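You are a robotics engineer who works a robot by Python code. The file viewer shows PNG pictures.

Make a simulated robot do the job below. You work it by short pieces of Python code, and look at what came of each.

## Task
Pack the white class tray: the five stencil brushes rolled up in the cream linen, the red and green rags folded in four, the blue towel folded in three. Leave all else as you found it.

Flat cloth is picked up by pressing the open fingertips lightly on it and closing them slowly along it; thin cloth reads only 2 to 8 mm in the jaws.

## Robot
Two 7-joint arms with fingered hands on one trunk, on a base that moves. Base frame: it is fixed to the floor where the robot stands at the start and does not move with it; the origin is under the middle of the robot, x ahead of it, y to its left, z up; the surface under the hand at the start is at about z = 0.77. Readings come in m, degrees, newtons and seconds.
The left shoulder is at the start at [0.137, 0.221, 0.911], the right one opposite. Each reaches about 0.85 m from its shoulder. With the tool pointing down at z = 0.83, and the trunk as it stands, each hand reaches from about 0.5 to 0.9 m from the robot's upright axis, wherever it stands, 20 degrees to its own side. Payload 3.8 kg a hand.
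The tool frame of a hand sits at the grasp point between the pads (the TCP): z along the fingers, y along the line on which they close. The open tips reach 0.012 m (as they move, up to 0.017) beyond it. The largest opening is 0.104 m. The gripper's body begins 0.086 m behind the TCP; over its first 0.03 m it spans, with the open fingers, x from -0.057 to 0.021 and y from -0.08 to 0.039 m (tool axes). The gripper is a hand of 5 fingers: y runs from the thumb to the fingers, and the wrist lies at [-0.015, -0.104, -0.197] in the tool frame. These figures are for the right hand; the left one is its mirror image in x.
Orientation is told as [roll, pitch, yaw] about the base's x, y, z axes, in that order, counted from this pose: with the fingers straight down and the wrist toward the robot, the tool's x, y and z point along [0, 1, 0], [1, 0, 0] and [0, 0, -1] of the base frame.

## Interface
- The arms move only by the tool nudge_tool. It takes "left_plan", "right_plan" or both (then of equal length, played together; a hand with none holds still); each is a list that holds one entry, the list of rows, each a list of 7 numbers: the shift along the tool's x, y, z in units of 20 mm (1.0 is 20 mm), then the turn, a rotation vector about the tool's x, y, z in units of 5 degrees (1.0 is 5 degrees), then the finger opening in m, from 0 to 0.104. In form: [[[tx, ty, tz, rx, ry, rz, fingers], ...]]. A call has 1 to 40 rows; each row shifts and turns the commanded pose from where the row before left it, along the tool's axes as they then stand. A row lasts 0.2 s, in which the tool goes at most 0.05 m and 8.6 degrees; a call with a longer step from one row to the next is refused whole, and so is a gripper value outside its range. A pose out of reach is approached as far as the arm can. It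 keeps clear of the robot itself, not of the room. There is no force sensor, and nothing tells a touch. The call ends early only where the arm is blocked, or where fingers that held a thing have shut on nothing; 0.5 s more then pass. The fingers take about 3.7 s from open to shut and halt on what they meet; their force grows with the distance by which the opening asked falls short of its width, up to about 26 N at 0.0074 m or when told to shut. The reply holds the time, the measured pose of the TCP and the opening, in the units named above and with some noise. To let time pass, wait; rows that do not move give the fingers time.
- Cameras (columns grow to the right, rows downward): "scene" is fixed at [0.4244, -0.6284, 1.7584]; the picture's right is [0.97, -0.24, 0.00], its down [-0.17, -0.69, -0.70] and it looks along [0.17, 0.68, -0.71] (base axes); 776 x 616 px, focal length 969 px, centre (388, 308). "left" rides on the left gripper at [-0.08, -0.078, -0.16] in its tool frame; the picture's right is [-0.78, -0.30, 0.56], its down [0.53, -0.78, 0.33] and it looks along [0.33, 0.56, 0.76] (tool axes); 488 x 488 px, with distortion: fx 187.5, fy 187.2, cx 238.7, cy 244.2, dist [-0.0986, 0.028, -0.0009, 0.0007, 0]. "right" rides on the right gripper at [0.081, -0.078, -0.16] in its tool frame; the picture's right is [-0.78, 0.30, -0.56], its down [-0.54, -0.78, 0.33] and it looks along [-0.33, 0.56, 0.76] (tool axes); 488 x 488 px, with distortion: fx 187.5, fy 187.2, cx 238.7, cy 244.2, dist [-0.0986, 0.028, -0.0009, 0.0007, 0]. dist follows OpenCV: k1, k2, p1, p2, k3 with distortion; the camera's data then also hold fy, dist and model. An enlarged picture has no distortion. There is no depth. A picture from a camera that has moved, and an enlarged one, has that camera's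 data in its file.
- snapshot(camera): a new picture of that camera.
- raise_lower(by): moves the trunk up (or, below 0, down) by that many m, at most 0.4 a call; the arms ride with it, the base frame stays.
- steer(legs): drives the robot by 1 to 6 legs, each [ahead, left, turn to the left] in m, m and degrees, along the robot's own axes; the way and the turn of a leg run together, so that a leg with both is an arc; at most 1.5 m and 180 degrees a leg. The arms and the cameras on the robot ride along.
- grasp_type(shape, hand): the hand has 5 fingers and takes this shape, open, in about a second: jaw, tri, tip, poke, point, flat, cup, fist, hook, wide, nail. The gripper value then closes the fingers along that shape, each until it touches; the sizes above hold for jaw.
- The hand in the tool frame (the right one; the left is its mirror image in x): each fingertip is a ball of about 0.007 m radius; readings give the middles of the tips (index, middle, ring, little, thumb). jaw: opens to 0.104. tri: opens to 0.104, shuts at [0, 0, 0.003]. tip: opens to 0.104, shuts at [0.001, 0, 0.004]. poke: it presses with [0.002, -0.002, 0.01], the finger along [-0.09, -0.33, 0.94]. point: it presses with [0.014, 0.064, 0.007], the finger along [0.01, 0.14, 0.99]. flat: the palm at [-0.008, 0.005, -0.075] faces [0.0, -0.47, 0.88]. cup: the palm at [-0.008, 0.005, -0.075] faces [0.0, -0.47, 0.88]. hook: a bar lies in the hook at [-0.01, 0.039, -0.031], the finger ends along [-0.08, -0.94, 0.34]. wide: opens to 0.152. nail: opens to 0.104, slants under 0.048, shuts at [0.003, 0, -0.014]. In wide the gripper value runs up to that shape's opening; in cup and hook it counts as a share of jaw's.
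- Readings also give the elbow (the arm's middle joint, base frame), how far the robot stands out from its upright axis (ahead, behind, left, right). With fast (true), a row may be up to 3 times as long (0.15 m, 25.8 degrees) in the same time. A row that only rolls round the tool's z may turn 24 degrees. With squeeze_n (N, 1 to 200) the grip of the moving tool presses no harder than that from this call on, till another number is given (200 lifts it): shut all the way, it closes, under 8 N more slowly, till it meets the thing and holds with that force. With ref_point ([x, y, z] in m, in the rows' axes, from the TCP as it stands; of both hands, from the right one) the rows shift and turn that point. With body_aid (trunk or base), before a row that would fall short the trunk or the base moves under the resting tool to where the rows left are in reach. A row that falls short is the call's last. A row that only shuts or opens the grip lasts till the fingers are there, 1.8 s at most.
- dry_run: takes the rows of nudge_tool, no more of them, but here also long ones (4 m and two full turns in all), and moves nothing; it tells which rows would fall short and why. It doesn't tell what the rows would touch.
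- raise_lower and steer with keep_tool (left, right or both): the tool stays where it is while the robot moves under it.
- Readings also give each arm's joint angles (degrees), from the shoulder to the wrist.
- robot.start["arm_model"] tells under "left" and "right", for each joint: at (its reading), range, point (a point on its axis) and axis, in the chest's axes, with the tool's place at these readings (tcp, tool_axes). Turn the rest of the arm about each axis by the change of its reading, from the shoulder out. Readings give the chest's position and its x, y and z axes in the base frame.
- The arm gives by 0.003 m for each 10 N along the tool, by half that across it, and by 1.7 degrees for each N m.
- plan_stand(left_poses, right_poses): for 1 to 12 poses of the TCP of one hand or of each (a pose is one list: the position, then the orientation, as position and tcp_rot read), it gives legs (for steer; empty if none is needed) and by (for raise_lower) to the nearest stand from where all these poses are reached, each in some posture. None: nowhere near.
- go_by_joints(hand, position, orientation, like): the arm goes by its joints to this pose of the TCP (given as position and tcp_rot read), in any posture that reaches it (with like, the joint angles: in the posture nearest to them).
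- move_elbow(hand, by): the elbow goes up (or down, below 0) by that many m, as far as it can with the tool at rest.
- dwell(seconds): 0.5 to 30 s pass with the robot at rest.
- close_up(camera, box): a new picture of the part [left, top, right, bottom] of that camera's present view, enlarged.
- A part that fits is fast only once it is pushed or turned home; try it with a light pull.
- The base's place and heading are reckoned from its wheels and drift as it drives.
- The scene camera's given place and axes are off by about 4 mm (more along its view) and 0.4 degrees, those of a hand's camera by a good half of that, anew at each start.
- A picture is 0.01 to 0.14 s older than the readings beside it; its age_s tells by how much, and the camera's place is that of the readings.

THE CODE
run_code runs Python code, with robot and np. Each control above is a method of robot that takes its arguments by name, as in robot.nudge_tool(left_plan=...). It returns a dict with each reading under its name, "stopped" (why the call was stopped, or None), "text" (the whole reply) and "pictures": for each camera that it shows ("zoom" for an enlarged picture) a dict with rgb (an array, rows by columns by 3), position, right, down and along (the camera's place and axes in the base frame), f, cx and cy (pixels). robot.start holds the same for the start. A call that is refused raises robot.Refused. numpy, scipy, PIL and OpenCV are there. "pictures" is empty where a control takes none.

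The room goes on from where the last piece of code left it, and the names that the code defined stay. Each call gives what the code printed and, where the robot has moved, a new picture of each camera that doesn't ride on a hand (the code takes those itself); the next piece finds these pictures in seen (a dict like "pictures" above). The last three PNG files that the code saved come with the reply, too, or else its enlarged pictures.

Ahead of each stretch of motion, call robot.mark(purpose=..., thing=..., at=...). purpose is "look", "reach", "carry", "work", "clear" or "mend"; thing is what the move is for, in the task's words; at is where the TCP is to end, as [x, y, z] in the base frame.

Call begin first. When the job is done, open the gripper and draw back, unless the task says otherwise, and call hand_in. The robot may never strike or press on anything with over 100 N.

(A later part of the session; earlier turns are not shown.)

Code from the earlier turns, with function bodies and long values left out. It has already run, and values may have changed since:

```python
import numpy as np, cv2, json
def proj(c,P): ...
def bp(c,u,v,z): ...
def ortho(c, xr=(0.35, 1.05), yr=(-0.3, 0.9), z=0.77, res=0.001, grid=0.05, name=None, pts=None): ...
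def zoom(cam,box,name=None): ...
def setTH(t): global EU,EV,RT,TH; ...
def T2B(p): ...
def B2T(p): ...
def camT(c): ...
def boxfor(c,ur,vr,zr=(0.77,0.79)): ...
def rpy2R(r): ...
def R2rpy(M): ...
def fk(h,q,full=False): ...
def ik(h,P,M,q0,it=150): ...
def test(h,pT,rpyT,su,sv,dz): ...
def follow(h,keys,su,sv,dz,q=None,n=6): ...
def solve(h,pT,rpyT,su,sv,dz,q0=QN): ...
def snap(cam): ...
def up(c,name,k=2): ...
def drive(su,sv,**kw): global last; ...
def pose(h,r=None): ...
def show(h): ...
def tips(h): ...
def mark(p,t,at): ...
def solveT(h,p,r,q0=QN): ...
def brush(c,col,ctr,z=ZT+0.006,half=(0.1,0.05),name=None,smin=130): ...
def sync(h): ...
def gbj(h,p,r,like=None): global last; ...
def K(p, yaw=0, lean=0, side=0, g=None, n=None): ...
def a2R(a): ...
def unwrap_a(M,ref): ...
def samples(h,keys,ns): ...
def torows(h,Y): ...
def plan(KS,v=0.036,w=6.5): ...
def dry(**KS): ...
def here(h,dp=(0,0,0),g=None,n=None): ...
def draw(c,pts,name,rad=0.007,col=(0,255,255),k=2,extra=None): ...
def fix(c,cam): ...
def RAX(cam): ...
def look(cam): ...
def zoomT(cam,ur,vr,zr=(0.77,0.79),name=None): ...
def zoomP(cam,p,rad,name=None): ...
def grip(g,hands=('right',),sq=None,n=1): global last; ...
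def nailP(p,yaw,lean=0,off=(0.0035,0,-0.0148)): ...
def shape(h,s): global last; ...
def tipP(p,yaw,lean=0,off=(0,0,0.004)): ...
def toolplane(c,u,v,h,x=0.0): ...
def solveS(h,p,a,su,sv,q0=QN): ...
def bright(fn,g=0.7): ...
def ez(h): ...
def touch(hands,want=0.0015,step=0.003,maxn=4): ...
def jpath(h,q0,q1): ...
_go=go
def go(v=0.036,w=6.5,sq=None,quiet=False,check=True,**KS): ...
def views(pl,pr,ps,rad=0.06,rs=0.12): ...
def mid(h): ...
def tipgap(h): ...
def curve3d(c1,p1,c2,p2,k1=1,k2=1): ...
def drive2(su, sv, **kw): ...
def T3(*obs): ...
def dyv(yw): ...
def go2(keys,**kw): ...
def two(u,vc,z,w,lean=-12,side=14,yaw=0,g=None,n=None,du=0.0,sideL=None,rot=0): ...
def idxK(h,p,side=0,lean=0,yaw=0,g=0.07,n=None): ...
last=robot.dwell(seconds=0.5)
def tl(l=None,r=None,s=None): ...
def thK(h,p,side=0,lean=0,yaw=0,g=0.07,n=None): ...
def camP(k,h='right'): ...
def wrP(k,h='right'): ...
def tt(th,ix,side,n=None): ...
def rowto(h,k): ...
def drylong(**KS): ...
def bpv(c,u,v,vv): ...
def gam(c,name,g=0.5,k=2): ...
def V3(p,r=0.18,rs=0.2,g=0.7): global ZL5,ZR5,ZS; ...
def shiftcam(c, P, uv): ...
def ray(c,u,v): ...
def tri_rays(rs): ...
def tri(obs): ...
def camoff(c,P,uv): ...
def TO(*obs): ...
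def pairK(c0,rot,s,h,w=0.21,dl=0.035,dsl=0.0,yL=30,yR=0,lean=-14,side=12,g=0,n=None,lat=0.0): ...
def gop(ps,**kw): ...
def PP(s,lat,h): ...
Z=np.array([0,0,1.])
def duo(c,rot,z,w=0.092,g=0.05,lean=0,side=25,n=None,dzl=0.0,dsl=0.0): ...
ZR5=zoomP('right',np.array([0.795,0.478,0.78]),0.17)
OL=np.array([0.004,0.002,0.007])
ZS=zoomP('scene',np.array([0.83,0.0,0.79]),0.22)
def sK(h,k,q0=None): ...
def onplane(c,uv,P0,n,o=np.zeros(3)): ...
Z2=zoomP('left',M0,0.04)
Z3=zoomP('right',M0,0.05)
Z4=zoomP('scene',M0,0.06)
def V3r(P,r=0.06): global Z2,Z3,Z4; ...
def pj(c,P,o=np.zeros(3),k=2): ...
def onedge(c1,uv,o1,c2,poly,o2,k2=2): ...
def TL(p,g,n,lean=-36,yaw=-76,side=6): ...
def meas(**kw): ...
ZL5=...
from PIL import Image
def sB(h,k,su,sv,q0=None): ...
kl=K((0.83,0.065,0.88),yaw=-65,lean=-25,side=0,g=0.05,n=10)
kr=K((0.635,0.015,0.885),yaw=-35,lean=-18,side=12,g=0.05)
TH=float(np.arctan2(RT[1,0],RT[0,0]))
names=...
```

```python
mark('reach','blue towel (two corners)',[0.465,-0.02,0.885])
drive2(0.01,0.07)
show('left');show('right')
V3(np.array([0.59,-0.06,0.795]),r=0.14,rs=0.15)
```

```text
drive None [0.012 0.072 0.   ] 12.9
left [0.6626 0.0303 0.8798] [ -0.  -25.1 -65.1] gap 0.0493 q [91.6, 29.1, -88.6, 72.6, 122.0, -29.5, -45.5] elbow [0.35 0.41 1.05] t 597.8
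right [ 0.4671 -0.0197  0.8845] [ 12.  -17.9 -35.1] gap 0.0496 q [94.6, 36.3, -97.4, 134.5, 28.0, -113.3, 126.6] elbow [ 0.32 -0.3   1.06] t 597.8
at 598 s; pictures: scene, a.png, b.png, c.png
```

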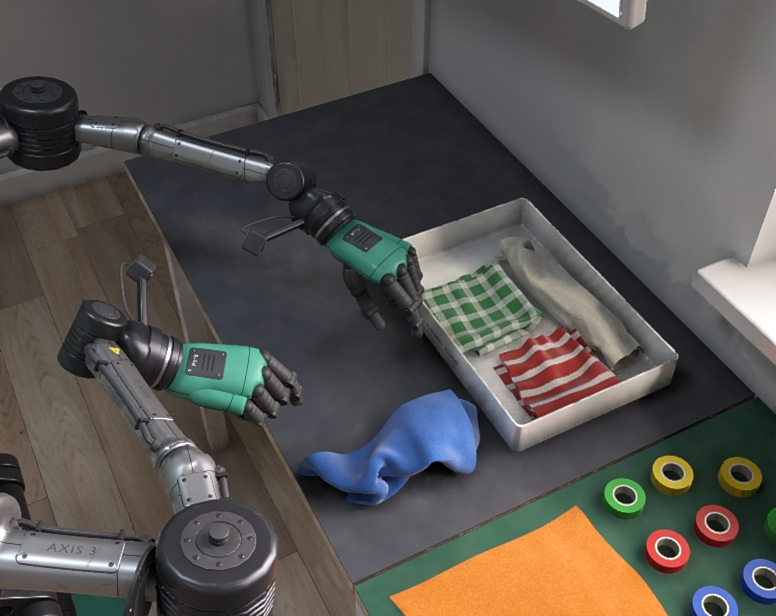

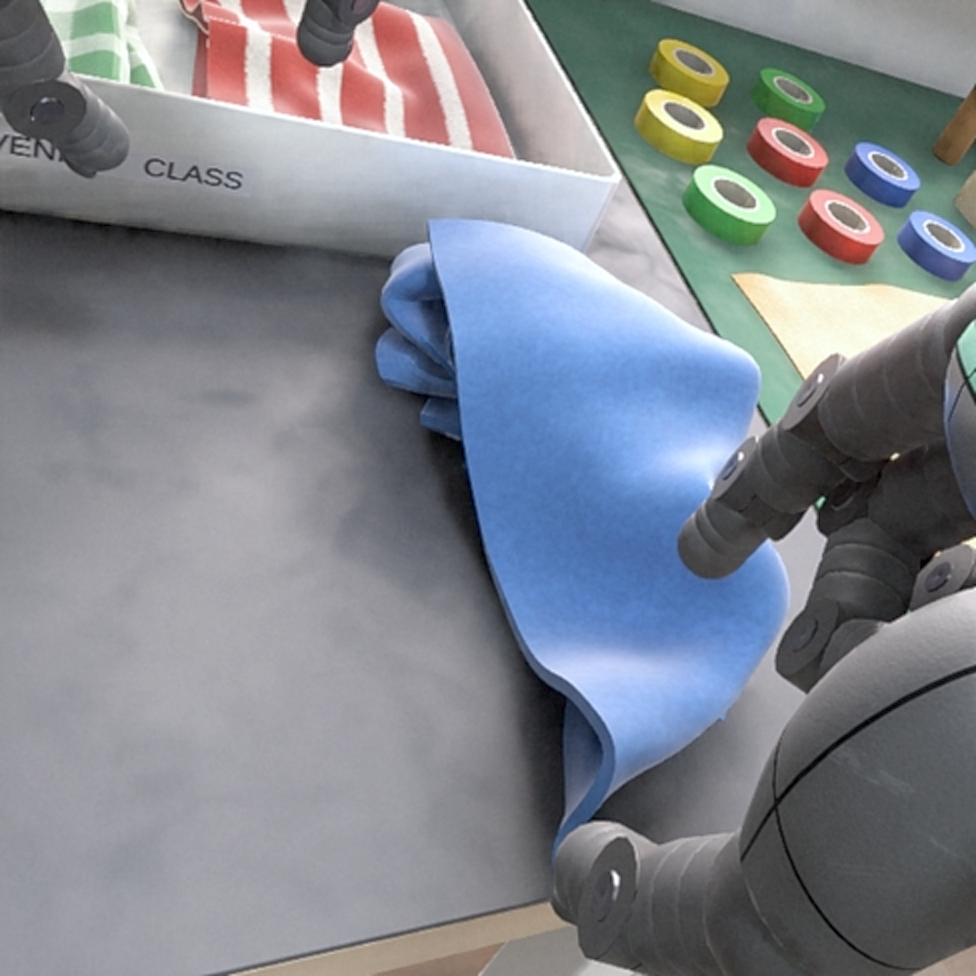

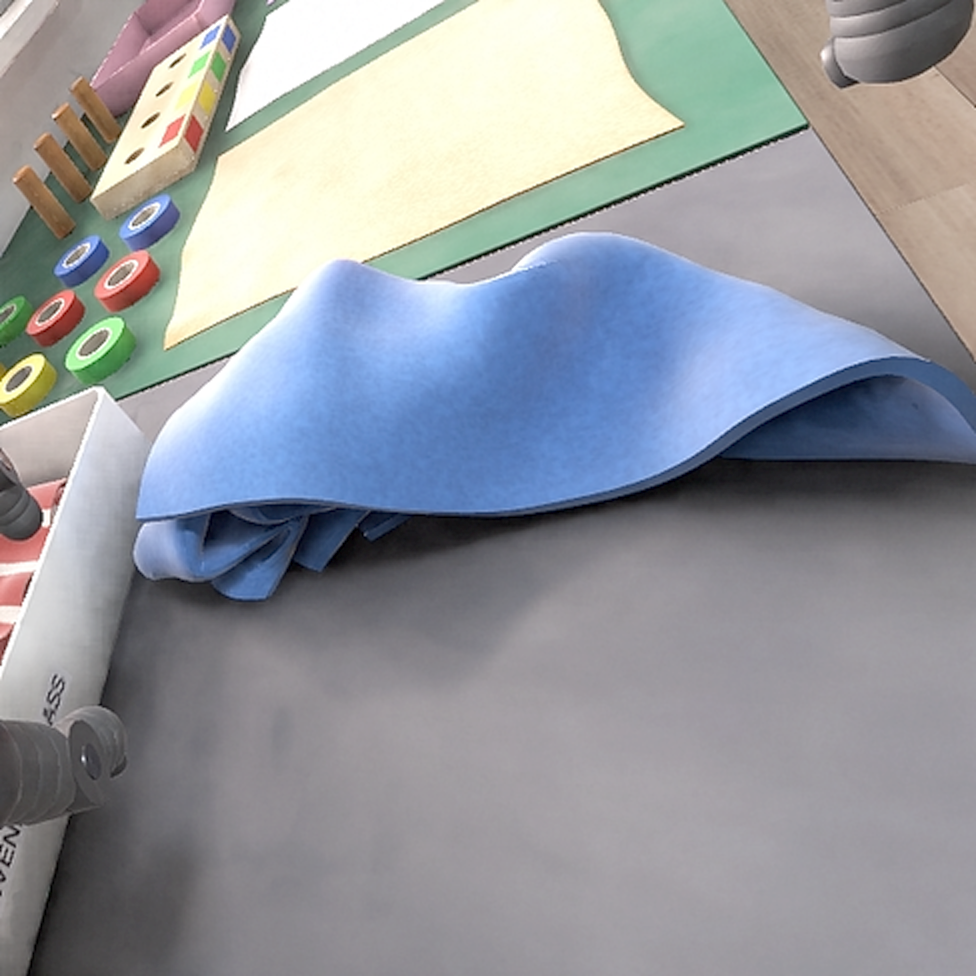

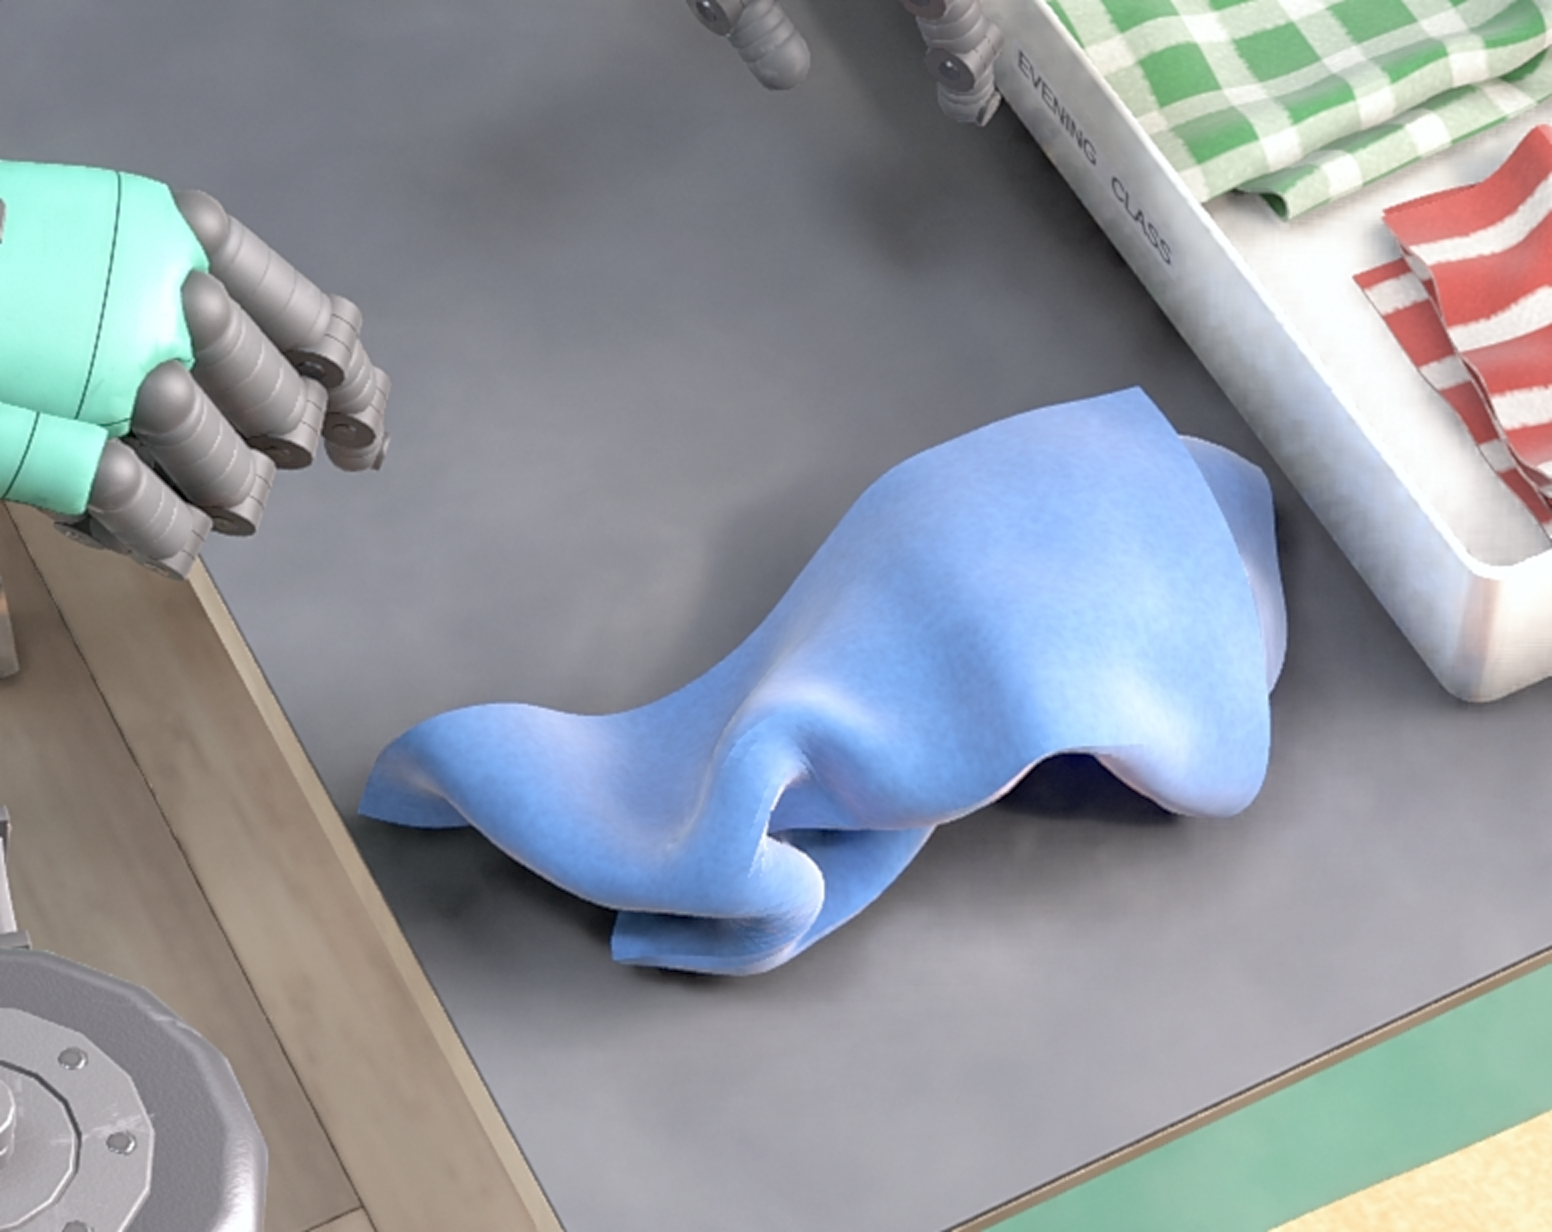

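```python
polyR=[(429,220),(440,275),(452,350),(462,420),(472,490),(488,560),(510,620),(535,665),(570,688),(598,720),(611,755),(603,795),(580,822),(558,838)]
z0=np.zeros(3)
print('P',T3((ZR5,429,220,2),(ZL5,137,519,2),(ZS,1139,387,2)))
E=[]
for uv in [(137,519),(200,511),(270,501),(340,503),(420,513),(500,513),(580,500),(660,475),(720,443),(780,405),(830,378),(885,360),(930,368),(970,400)]:
    p,e=onedge(ZL5,uv,-OL,ZR5,polyR,z0);E.append(p);print(uv,p,e)
E=np.array(E);print('len',np.linalg.norm(np.diff(E,axis=0),axis=1).cumsum().round(3))
print('Q scene',onplane(ZS,(360,812),np.array([0,0,0.770]),Z).round(4),'R?',onplane(ZS,(613,958),np.array([0,0,0.772]),Z).round(4))
V3r(np.array([0.50,-0.05,0.785]),0.05)
```

```text
P (array([ 0.6939, -0.0545,  0.8192]), array([0.0046, 0.0042, 0.001 ]))
(137, 519) [ 0.6926 -0.0563  0.8155] 2.5
(200, 511) [ 0.6628 -0.0513  0.8163] 0.1
(270, 501) [ 0.634  -0.0458  0.8182] 0.1
(340, 503) [ 0.6154 -0.0474  0.8084] 0.0
(420, 513) [ 0.5984 -0.0535  0.7896] 0.1
(500, 513) [ 0.5792 -0.0576  0.7776] 0.1
(580, 500) [ 0.5589 -0.0604  0.7733] 0.0
(660, 475) [ 0.5438 -0.1224  0.7066] 0.0
(720, 443) [ 0.5248 -0.095   0.7471] 0.0
(780, 405) [ 0.5134 -0.0405  0.8148] 0.0
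(830, 378) [ 0.5073 -0.0223  0.8379] 0.0
(885, 360) [ 0.4944 -0.055   0.8061] 0.0
(930, 368) [ 0.4886 -0.0528  0.8028] 0.2
(970, 400) [ 0.4845 -0.0489  0.7947] 0.3
len [0.03  0.06  0.081 0.107 0.13  0.151 0.243 0.295 0.383 0.413 0.461 0.468
 0.477]
Q scene [ 0.4825 -0.0482  0.77  ] R? [ 0.5184 -0.1149  0.772 ]
at 598 s; pictures: a.png, b.png, c.png
```

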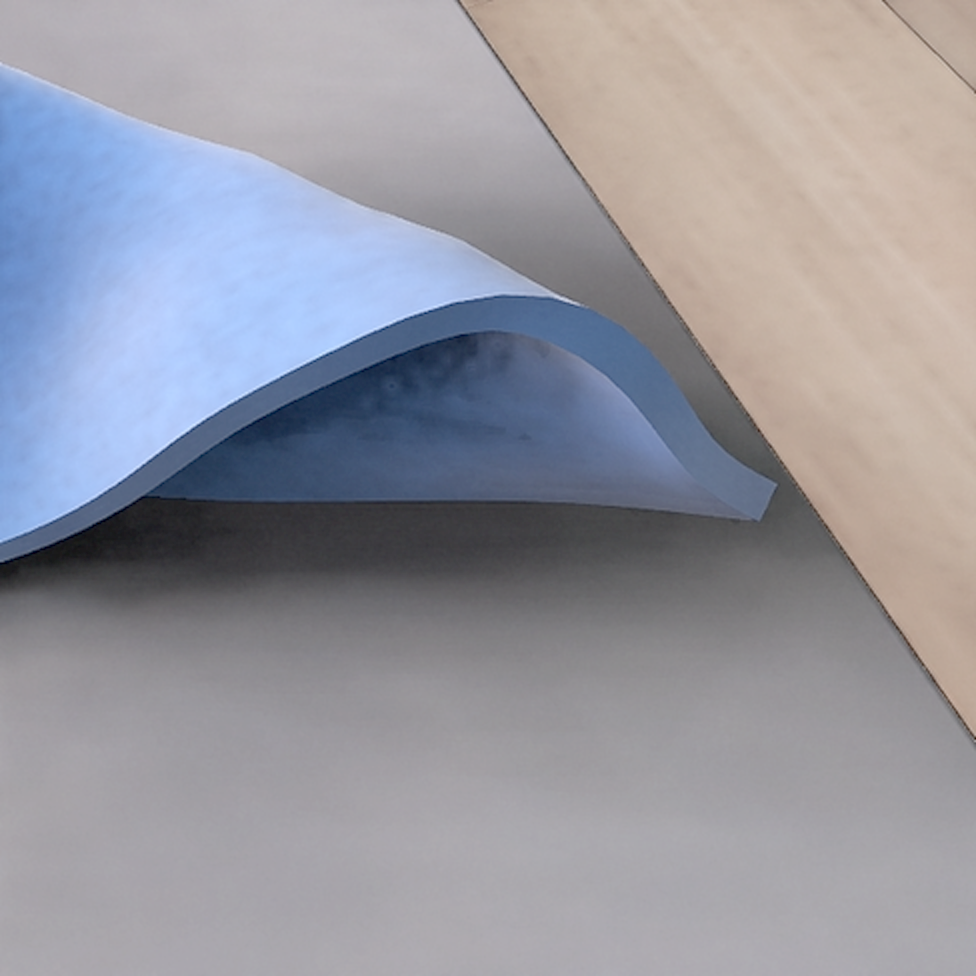

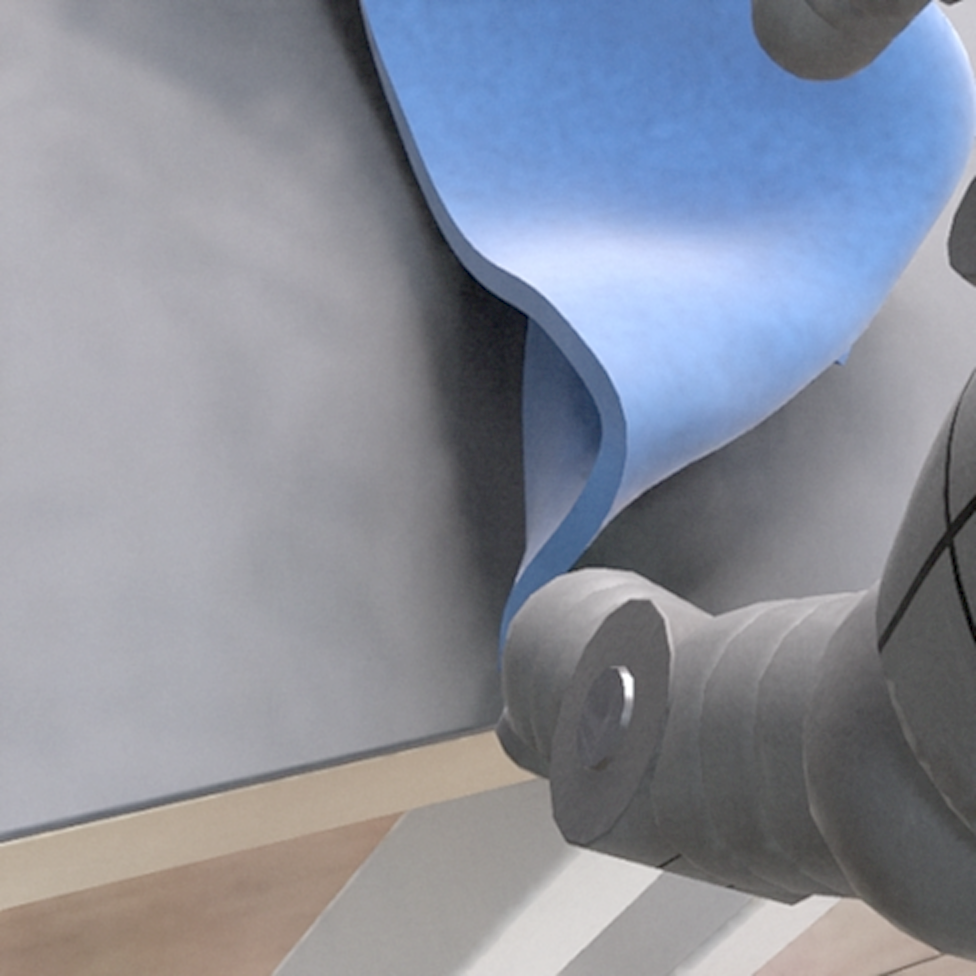

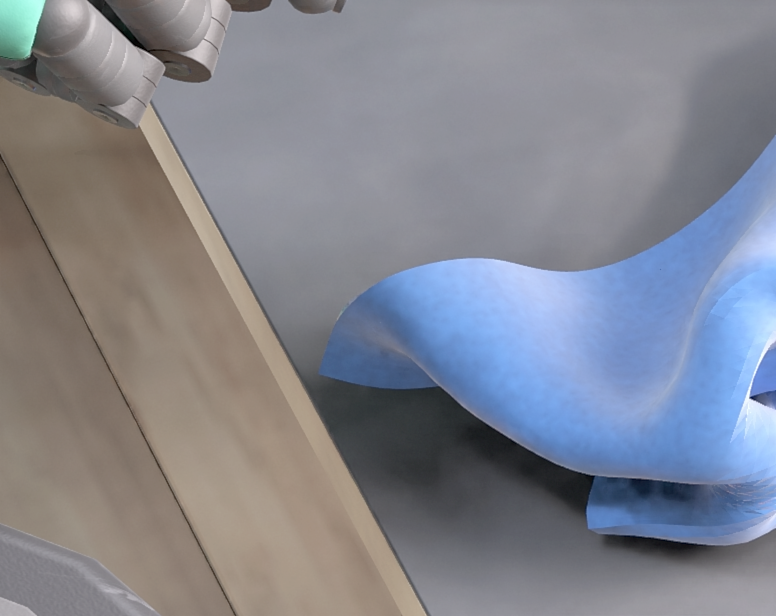

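```python
polyS=[(319,374),(330,335),(345,308),(375,282),(410,267),(450,259),(490,259),(530,267),(570,271),(620,262),(680,232),(740,178),(775,135)]
oS=np.array([-0.001,0.0,-0.002])
print('Q',TO((Z2,(776,487),-OL),(Z4,(319*2,374*2),oS)))
E2=[]
for uv in [(776,487),(720,447),(680,395),(630,335),(580,305),(510,295),(430,310),(330,352),(230,402),(140,467),(0,543)]:
    p,e=onedge(Z2,uv,-OL,Z4,polyS,oS,1);E2.append(p);print(uv,p,e)
E2=np.array(E2);print(np.linalg.norm(np.diff(E2,axis=0),axis=1).cumsum().round(3))
for uv in [(755,520),(500,501),(150,497)]: print('base',onplane(Z2,uv,np.array([0,0,0.769]),Z,-OL).round(4))
for uv in [(525,560),(523,420),(528,320)]: print('baseR',onplane(Z3,uv,np.array([0,0,0.769]),Z).round(4))
for uv in [(319,374),(380,387),(435,387)]: print('baseS',onplane(Z4,(uv[0]*2,uv[1]*2),np.array([0,0,0.769]),Z,oS).round(4))
polyS2=[(1139,387),(1080,396),(1020,413),(960,437),(900,465),(865,493),(820,550),(780,600),(730,655),(670,695),(600,715)]
E3=[]
for uv in [(137,518),(200,508),(270,498),(340,501),(420,511),(500,511),(580,498),(660,472)]:
    p,e=onedge(ZL5,uv,-OL,ZS,polyS2,oS,2);E3.append(p);print(uv,p,e)
E3=np.array(E3);print(np.linalg.norm(np.diff(E3,axis=0),axis=1).cumsum().round(3))
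V3r(np.array([0.675,-0.05,0.805]),0.05)
```

```text
Q (array([ 0.4783, -0.0509,  0.7727]), array([0.0017, 0.0017]))
(776, 487) [ 0.4767 -0.0504  0.7726] 14.8
(720, 447) [ 0.4795 -0.0535  0.7773] 0.2
(680, 395) [ 0.4819 -0.054   0.7864] 0.2
(630, 335) [ 0.4846 -0.0554  0.7958] 0.0
(580, 305) [ 0.4876 -0.0561  0.8012] 0.4
(510, 295) [ 0.4925 -0.0565  0.8049] 0.3
(430, 310) [ 0.4985 -0.0564  0.8055] 0.2
(330, 352) [ 0.5071 -0.0558  0.8034] 0.1
(230, 402) [ 0.5164 -0.0558  0.799 ] 0.5
(140, 467) [ 0.5261 -0.0555  0.7915] 0.4
(0, 543) [ 0.5427 -0.0574  0.7802] 0.6
[0.006 0.016 0.026 0.032 0.038 0.044 0.053 0.063 0.075 0.096]
base [ 0.4786 -0.0493  0.769 ]
base [ 0.4957 -0.0584  0.769 ]
base [ 0.5263 -0.0702  0.769 ]
baseR [ 0.4959 -0.0593  0.769 ]
baseR [ 0.5161 -0.0661  0.769 ]
baseR [ 0.5317 -0.0725  0.769 ]
baseS [ 0.4808 -0.0489  0.769 ]
baseS [ 0.4917 -0.0586  0.769 ]
baseS [ 0.5029 -0.0643  0.769 ]
(137, 518) [ 0.6896 -0.0535  0.8186] 0.3
(200, 508) [ 0.6601 -0.0491  0.8198] 0.2
(270, 498) [ 0.6346 -0.0479  0.8175] 0.2
(340, 501) [ 0.6155 -0.0485  0.8082] 0.2
(420, 511) [ 0.5973 -0.0516  0.7926] 0.0
(500, 511) [ 0.5783 -0.0555  0.7809] 0.4
(580, 498) [ 0.5582 -0.0575  0.7775] 0.3
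(660, 472) [ 0.5386 -0.0578  0.7815] 11.9
[0.03  0.055 0.077 0.101 0.124 0.144 0.164]
at 598 s; pictures: a.png, b.png, c.png
```

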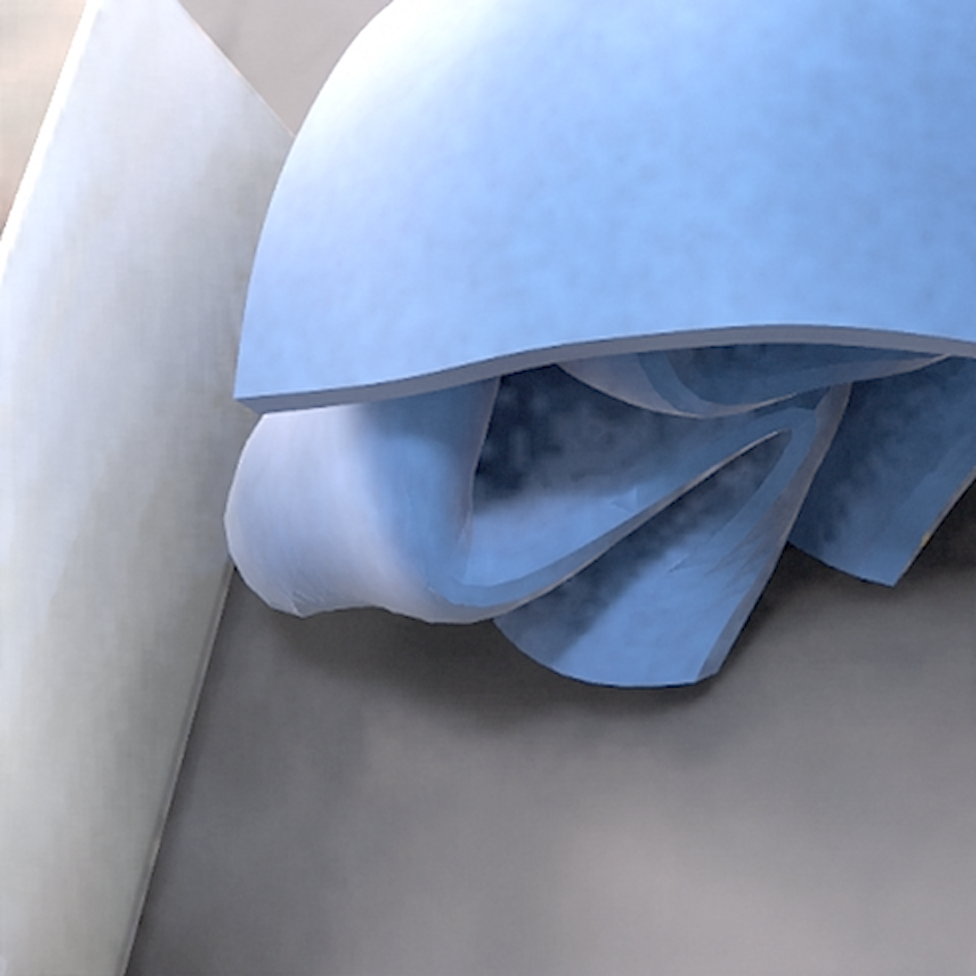

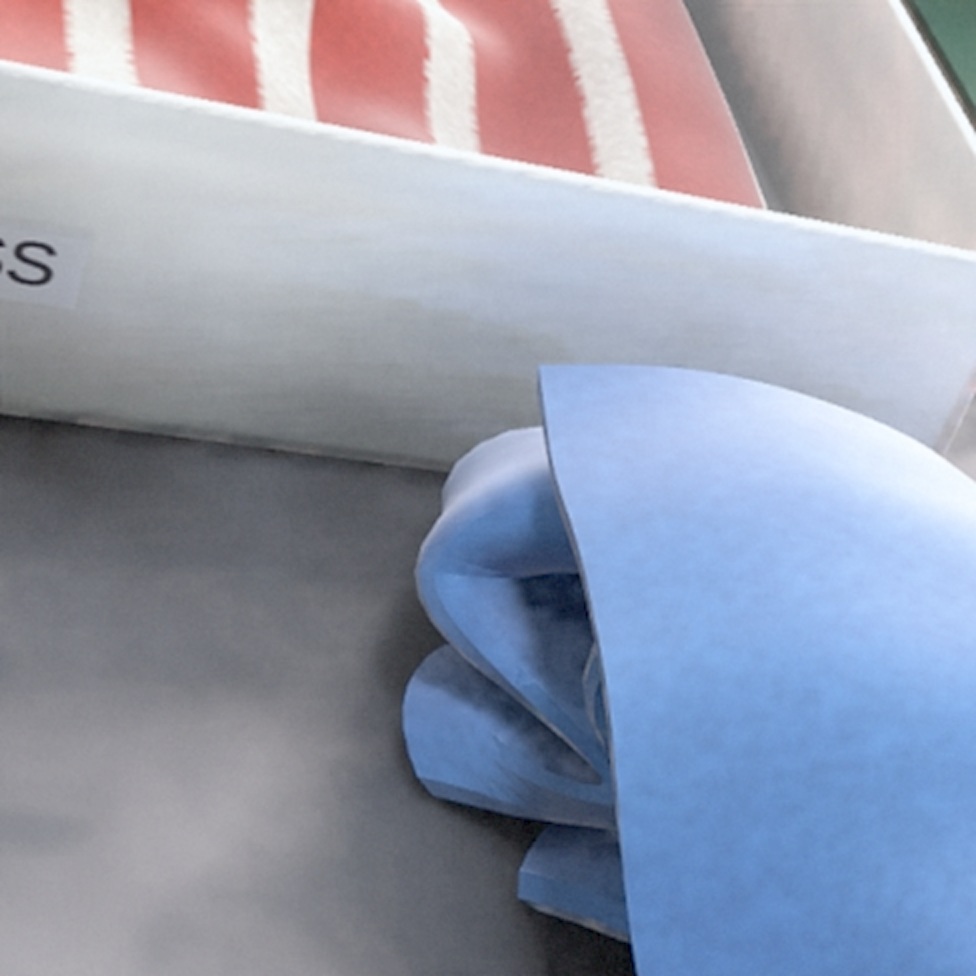

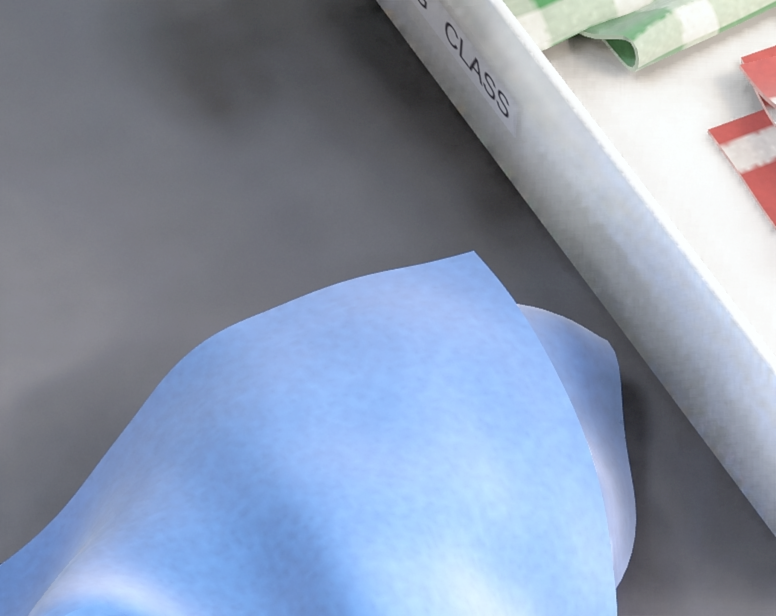

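```python
pr=[(418,570),(432,620),(470,665),(520,700),(570,740),(602,780)]
for uv in [(440,595),(490,590),(560,565),(650,505),(720,465),(785,432)]: print(uv,onedge(Z2,uv,-OL,Z3,pr,z0))
print('upper piece',onedge(Z2,(700,415),-OL,Z3,[(598,645),(585,680),(590,720),(607,750)],z0))
for yaw,side,lean in [(-50,15,-32),(-60,20,-32),(-70,25,-30),(-45,25,-32)]:
    kk=thK('right',(0.505,-0.068,0.788),side=side,lean=lean,yaw=yaw,g=0.04)
    print(yaw,side,lean,'cam',camP(kk).round(3),'wr',wrP(kk).round(3));sB('right',kk,0.012,0.072,np.array([11.,9,-36,118,-56,-86,73]));drylong(right=[kk])
kk=thK('left',(0.668,-0.064,0.812),side=5,lean=-32,yaw=-80,g=0.04);print(camP(kk,'left'),wrP(kk,'left'));drylong(left=[kk])
```

```text
(440, 595) (array([ 0.6805, -0.0456,  0.7905]), np.float64(16.3))
(490, 590) (array([ 0.6698, -0.0401,  0.7962]), np.float64(0.1))
(560, 565) (array([ 0.6576, -0.0365,  0.8021]), np.float64(0.0))
(650, 505) (array([ 0.6371, -0.0267,  0.8189]), np.float64(0.2))
(720, 465) (array([ 0.6482, -0.0542,  0.7919]), np.float64(0.0))
(785, 432) (array([ 0.6252, -0.032 ,  0.8186]), np.float64(0.0))
upper piece (array([ 0.6481, -0.0567,  0.7969]), np.float64(0.1))
-50 15 -32 cam [0.444 0.06  0.913] wr [0.348 0.016 0.908]
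right (0.012, 0.072) [ 0.518 -0.085  0.805] [ 15. -32. -50.] [  8.   3. -33. 118. -62. -81.  74.] err 0 margin 26 elbow [ 0.08 -0.15  0.8 ]
every row is in reach
-60 20 -32 cam [0.453 0.062 0.915] wr [0.353 0.031 0.902]
right (0.012, 0.072) [ 0.515 -0.087  0.805] [ 20. -32. -60.] [  8.   0. -33. 115. -69. -84.  82.] err 0 margin 23 elbow [ 0.09 -0.14  0.8 ]
every row is in reach
-70 25 -30 cam [0.463 0.06  0.92 ] wr [0.36  0.043 0.901]
right (0.012, 0.072) [ 0.511 -0.09   0.804] [ 25. -30. -70.] [  9.  -3. -33. 112. -72. -88.  89.] err 0 margin 20 elbow [ 0.09 -0.12  0.81]
every row is in reach
-45 25 -32 cam [0.41  0.034 0.916] wr [ 0.324 -0.026  0.896]
right (0.012, 0.072) [ 0.52  -0.084  0.805] [ 25. -32. -45.] [  3.  13. -30. 124. -54. -68.  81.] err 0 margin 20 elbow [ 0.06 -0.2   0.81]
every row is in reach
[0.55281435 0.0427536  0.91695801] [0.63582986 0.1041168  0.94153406]
every row is in reach
at 598 s; pictures: scene
```

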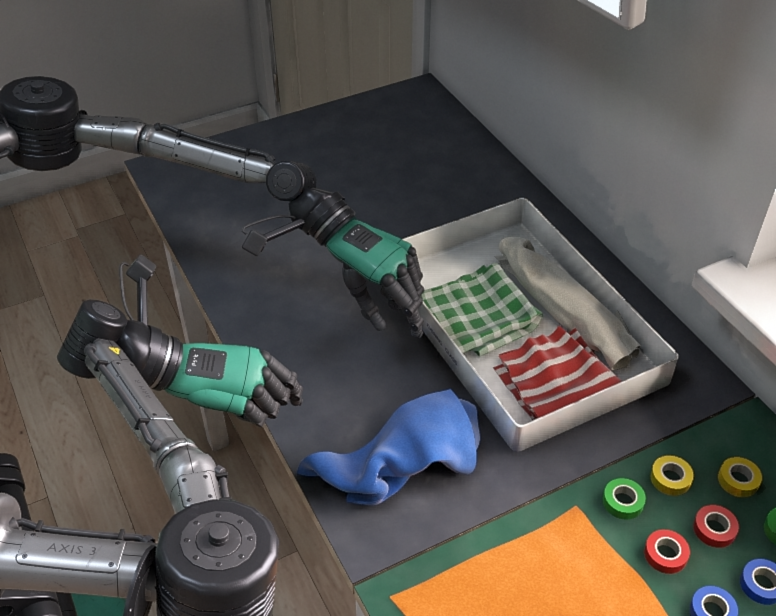

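```python
def TR(p,g,n,lean=-32,yaw=-62,side=20): return thK('right',p,side=side,lean=lean,yaw=yaw,g=g,n=n)
def TL(p,g,n,lean=-32,yaw=-84,side=5): return thK('left',p,side=side,lean=lean,yaw=yaw,g=g,n=n)
kl=[TL((0.668,-0.008,0.83),0.06,8),TL((0.670,-0.031,0.813),0.06,4)];kr=[TR((0.486,-0.018,0.81),0.06,8),TR((0.499,-0.041,0.7895),0.06,4)]
print(camP(kl[1],'left'),camP(kr[1]))
mark('reach','blue towel (two corners)',kr[-1]['p'])
go(left=kl,right=kr)
print(tips('left')[[0,4]].round(4),tips('right')[[0,4]].round(4))
Z2=zoomP('left',np.array([0.67,-0.05,0.81]),0.05);gam(Z2,'a.png',0.7,2)
Z3=zoomP('right',np.array([0.505,-0.055,0.79]),0.05);gam(Z3,'b.png',0.7,2)
Z4=zoomP('scene',np.array([0.59,-0.05,0.80]),0.13);gam(Z4,'c.png',0.7,2)
```

```text
[0.56342814 0.07509448 0.9232572 ] [0.45585942 0.08351593 0.92142772]
left [ 0.6726 -0.0614  0.8354] [  5.1 -32.1 -83.8] gap 0.0595 q [80.8, 2.4, -71.1, 34.3, 132.7, -48.9, -86.1] elbow [0.36 0.27 1.  ] t 601.3
   err mm [-0.3 -0.3 -0. ] rows 12
right [ 0.5111 -0.0679  0.8126] [ 19.9 -32.2 -61.8] gap 0.0622 q [110.0, 12.7, -131.3, 113.0, 44.9, -113.5, 168.4] elbow [ 0.36 -0.2   1.12] t 601.3
   err mm [-1.2  0.4  0.8] rows 12
[[ 0.6767 -0.0946  0.8514]
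 [ 0.67   -0.031   0.8122]] [[ 0.5282 -0.0965  0.8289]
 [ 0.4974 -0.0405  0.7897]]
at 601 s; pictures: scene, a.png, b.png, c.png
```

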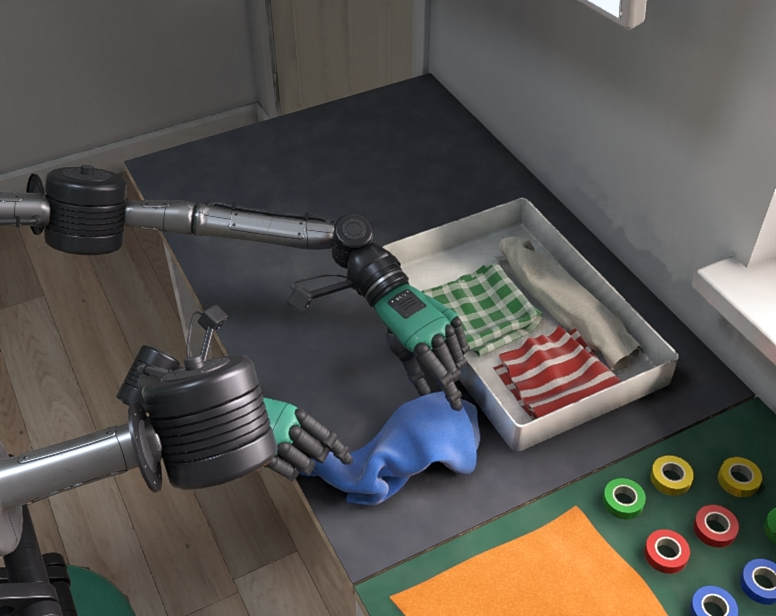

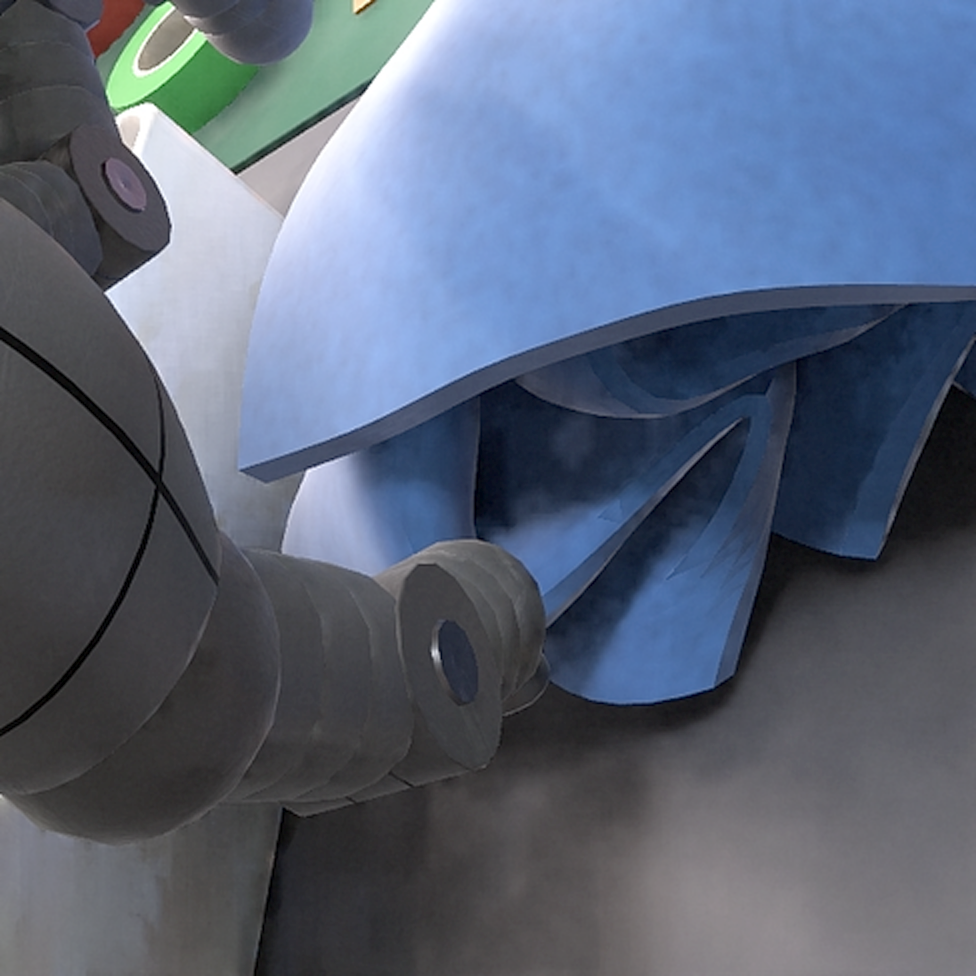

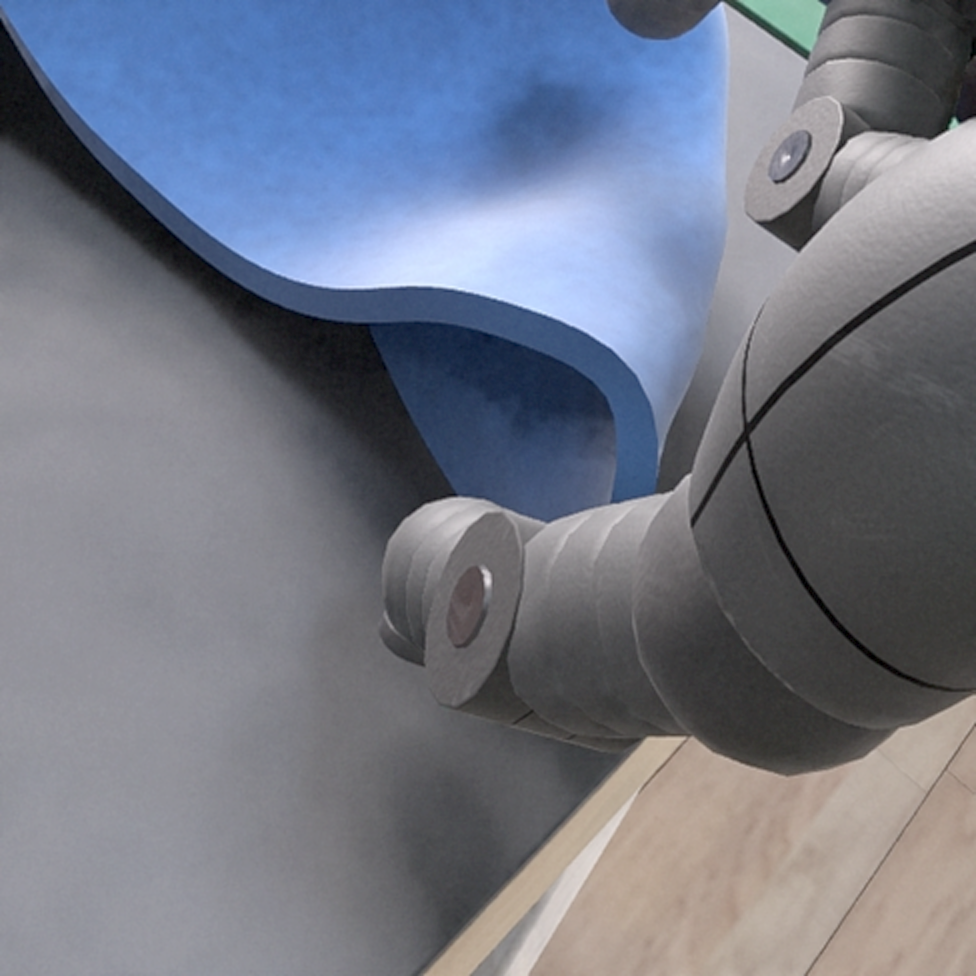

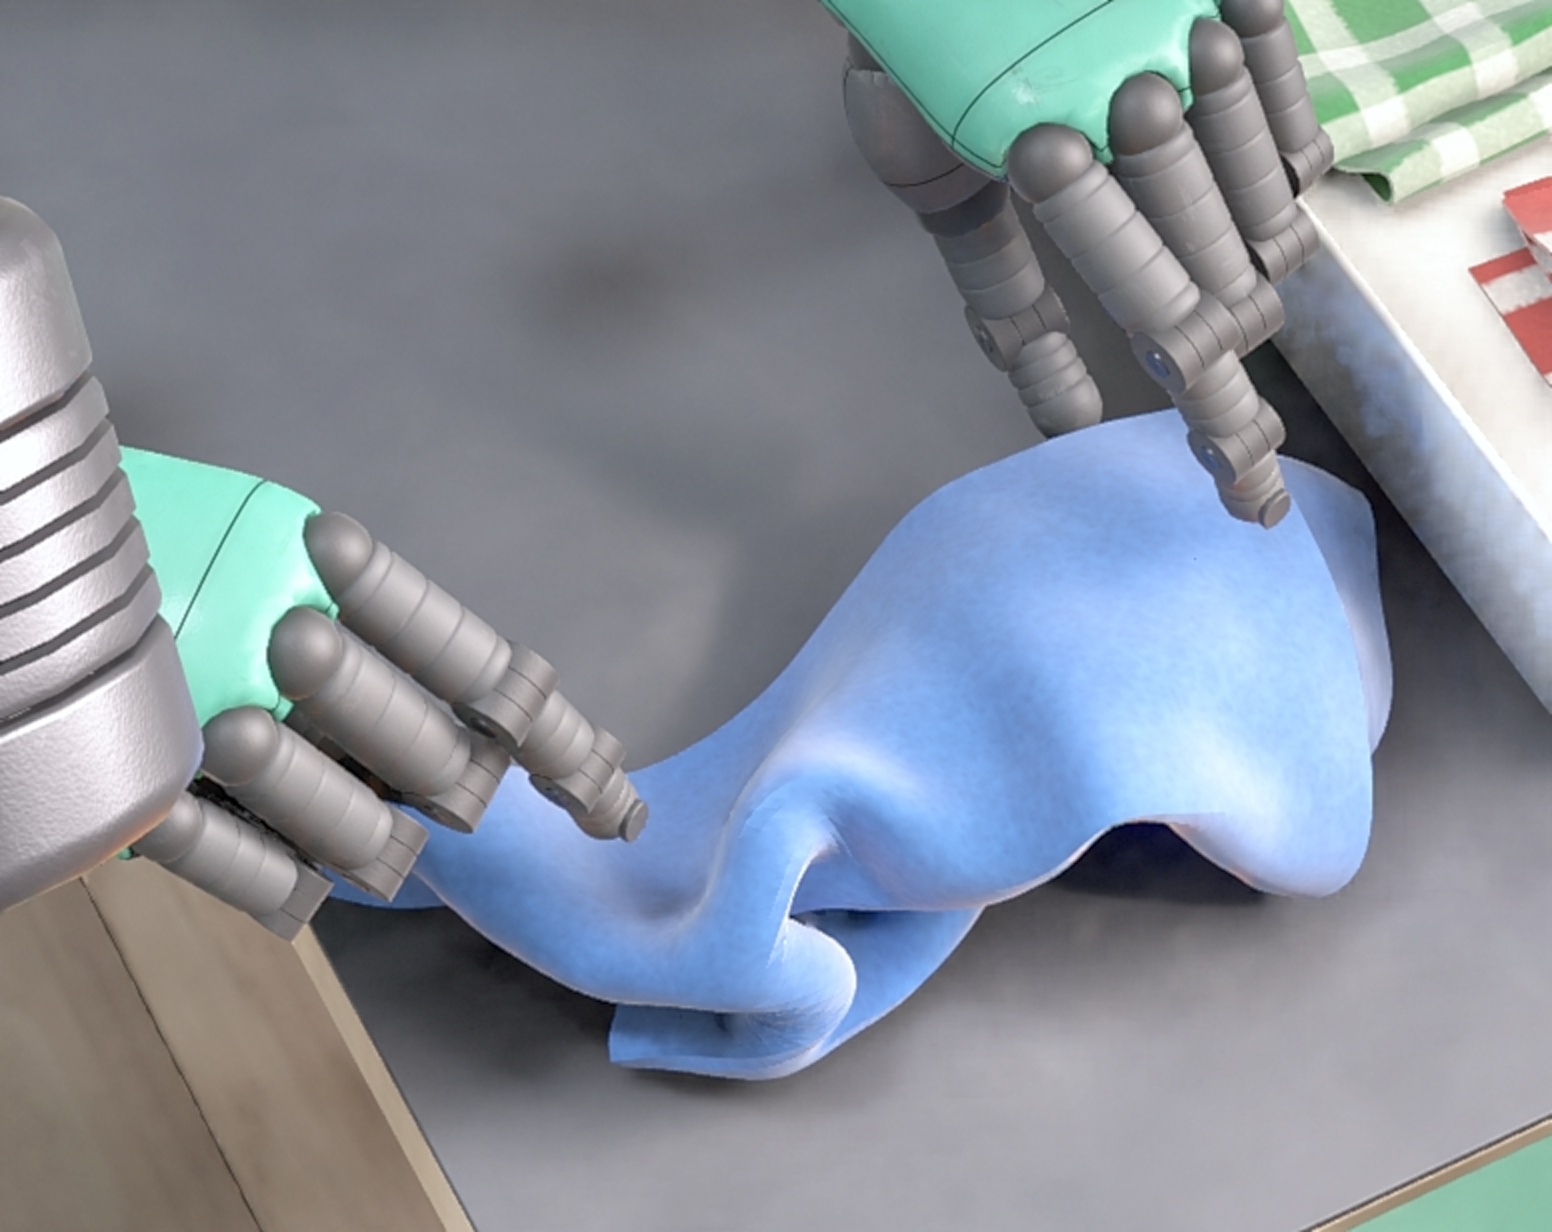

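```python
tl=tips('left')[4];tr=tips('right')[4]
oS2=camoff(Z4,tl,(1063,400));oL2=camoff(Z2,tl,(472,612));oR=camoff(Z3,tr,(458,572));print(oS2.round(4),oL2.round(4),oR.round(4))
ps=[(1225,402),(1170,409),(1100,424),(1040,443),(990,465),(940,488)]
for uv in [(240,470),(330,437),(420,402),(510,355),(620,318),(750,288)]: print(uv,onedge(Z2,uv,oL2,Z4,ps,oS2,2))
import cv2
def mk(c,o,pts,name):
    im=cv2.resize(c['rgb'],None,fx=2,fy=2,interpolation=cv2.INTER_CUBIC).copy()
    for P,r in pts:
        q=pj(c,P,o).ravel();rr=int(2*r*c['f']/((np.array(P)-c['position'])@c['along']))
        cv2.circle(im,(int(q[0]),int(q[1])),max(rr,3),(255,255,0),2)
    Image.fromarray(im).save(name)
mk(Z2,oL2,[(tl,0.008),((0.6715,-0.048,0.812),0.008),((0.6725,-0.063,0.8125),0.008)],'a.png')
mk(Z3,oR,[(tr,0.008),((0.503,-0.056,0.7885),0.008),((0.508,-0.072,0.7885),0.008)]+[(p,0) for p in E2],'b.png')
```

```text
[0.0024 0.0011 0.0019] [0.0012 0.0006 0.0006] [-0.002   0.0001 -0.0007]
(240, 470) (array([ 0.6983, -0.0533,  0.8232]), np.float64(12.4))
(330, 437) (array([ 0.6834, -0.0513,  0.8232]), np.float64(0.4))
(420, 402) (array([ 0.6692, -0.0488,  0.8238]), np.float64(0.1))
(510, 355) (array([ 0.6562, -0.0481,  0.8245]), np.float64(0.0))
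(620, 318) (array([ 0.6434, -0.0474,  0.8231]), np.float64(0.1))
(750, 288) (array([ 0.6305, -0.0465,  0.8201]), np.float64(6.0))
at 601 s; pictures: a.png, b.png
```

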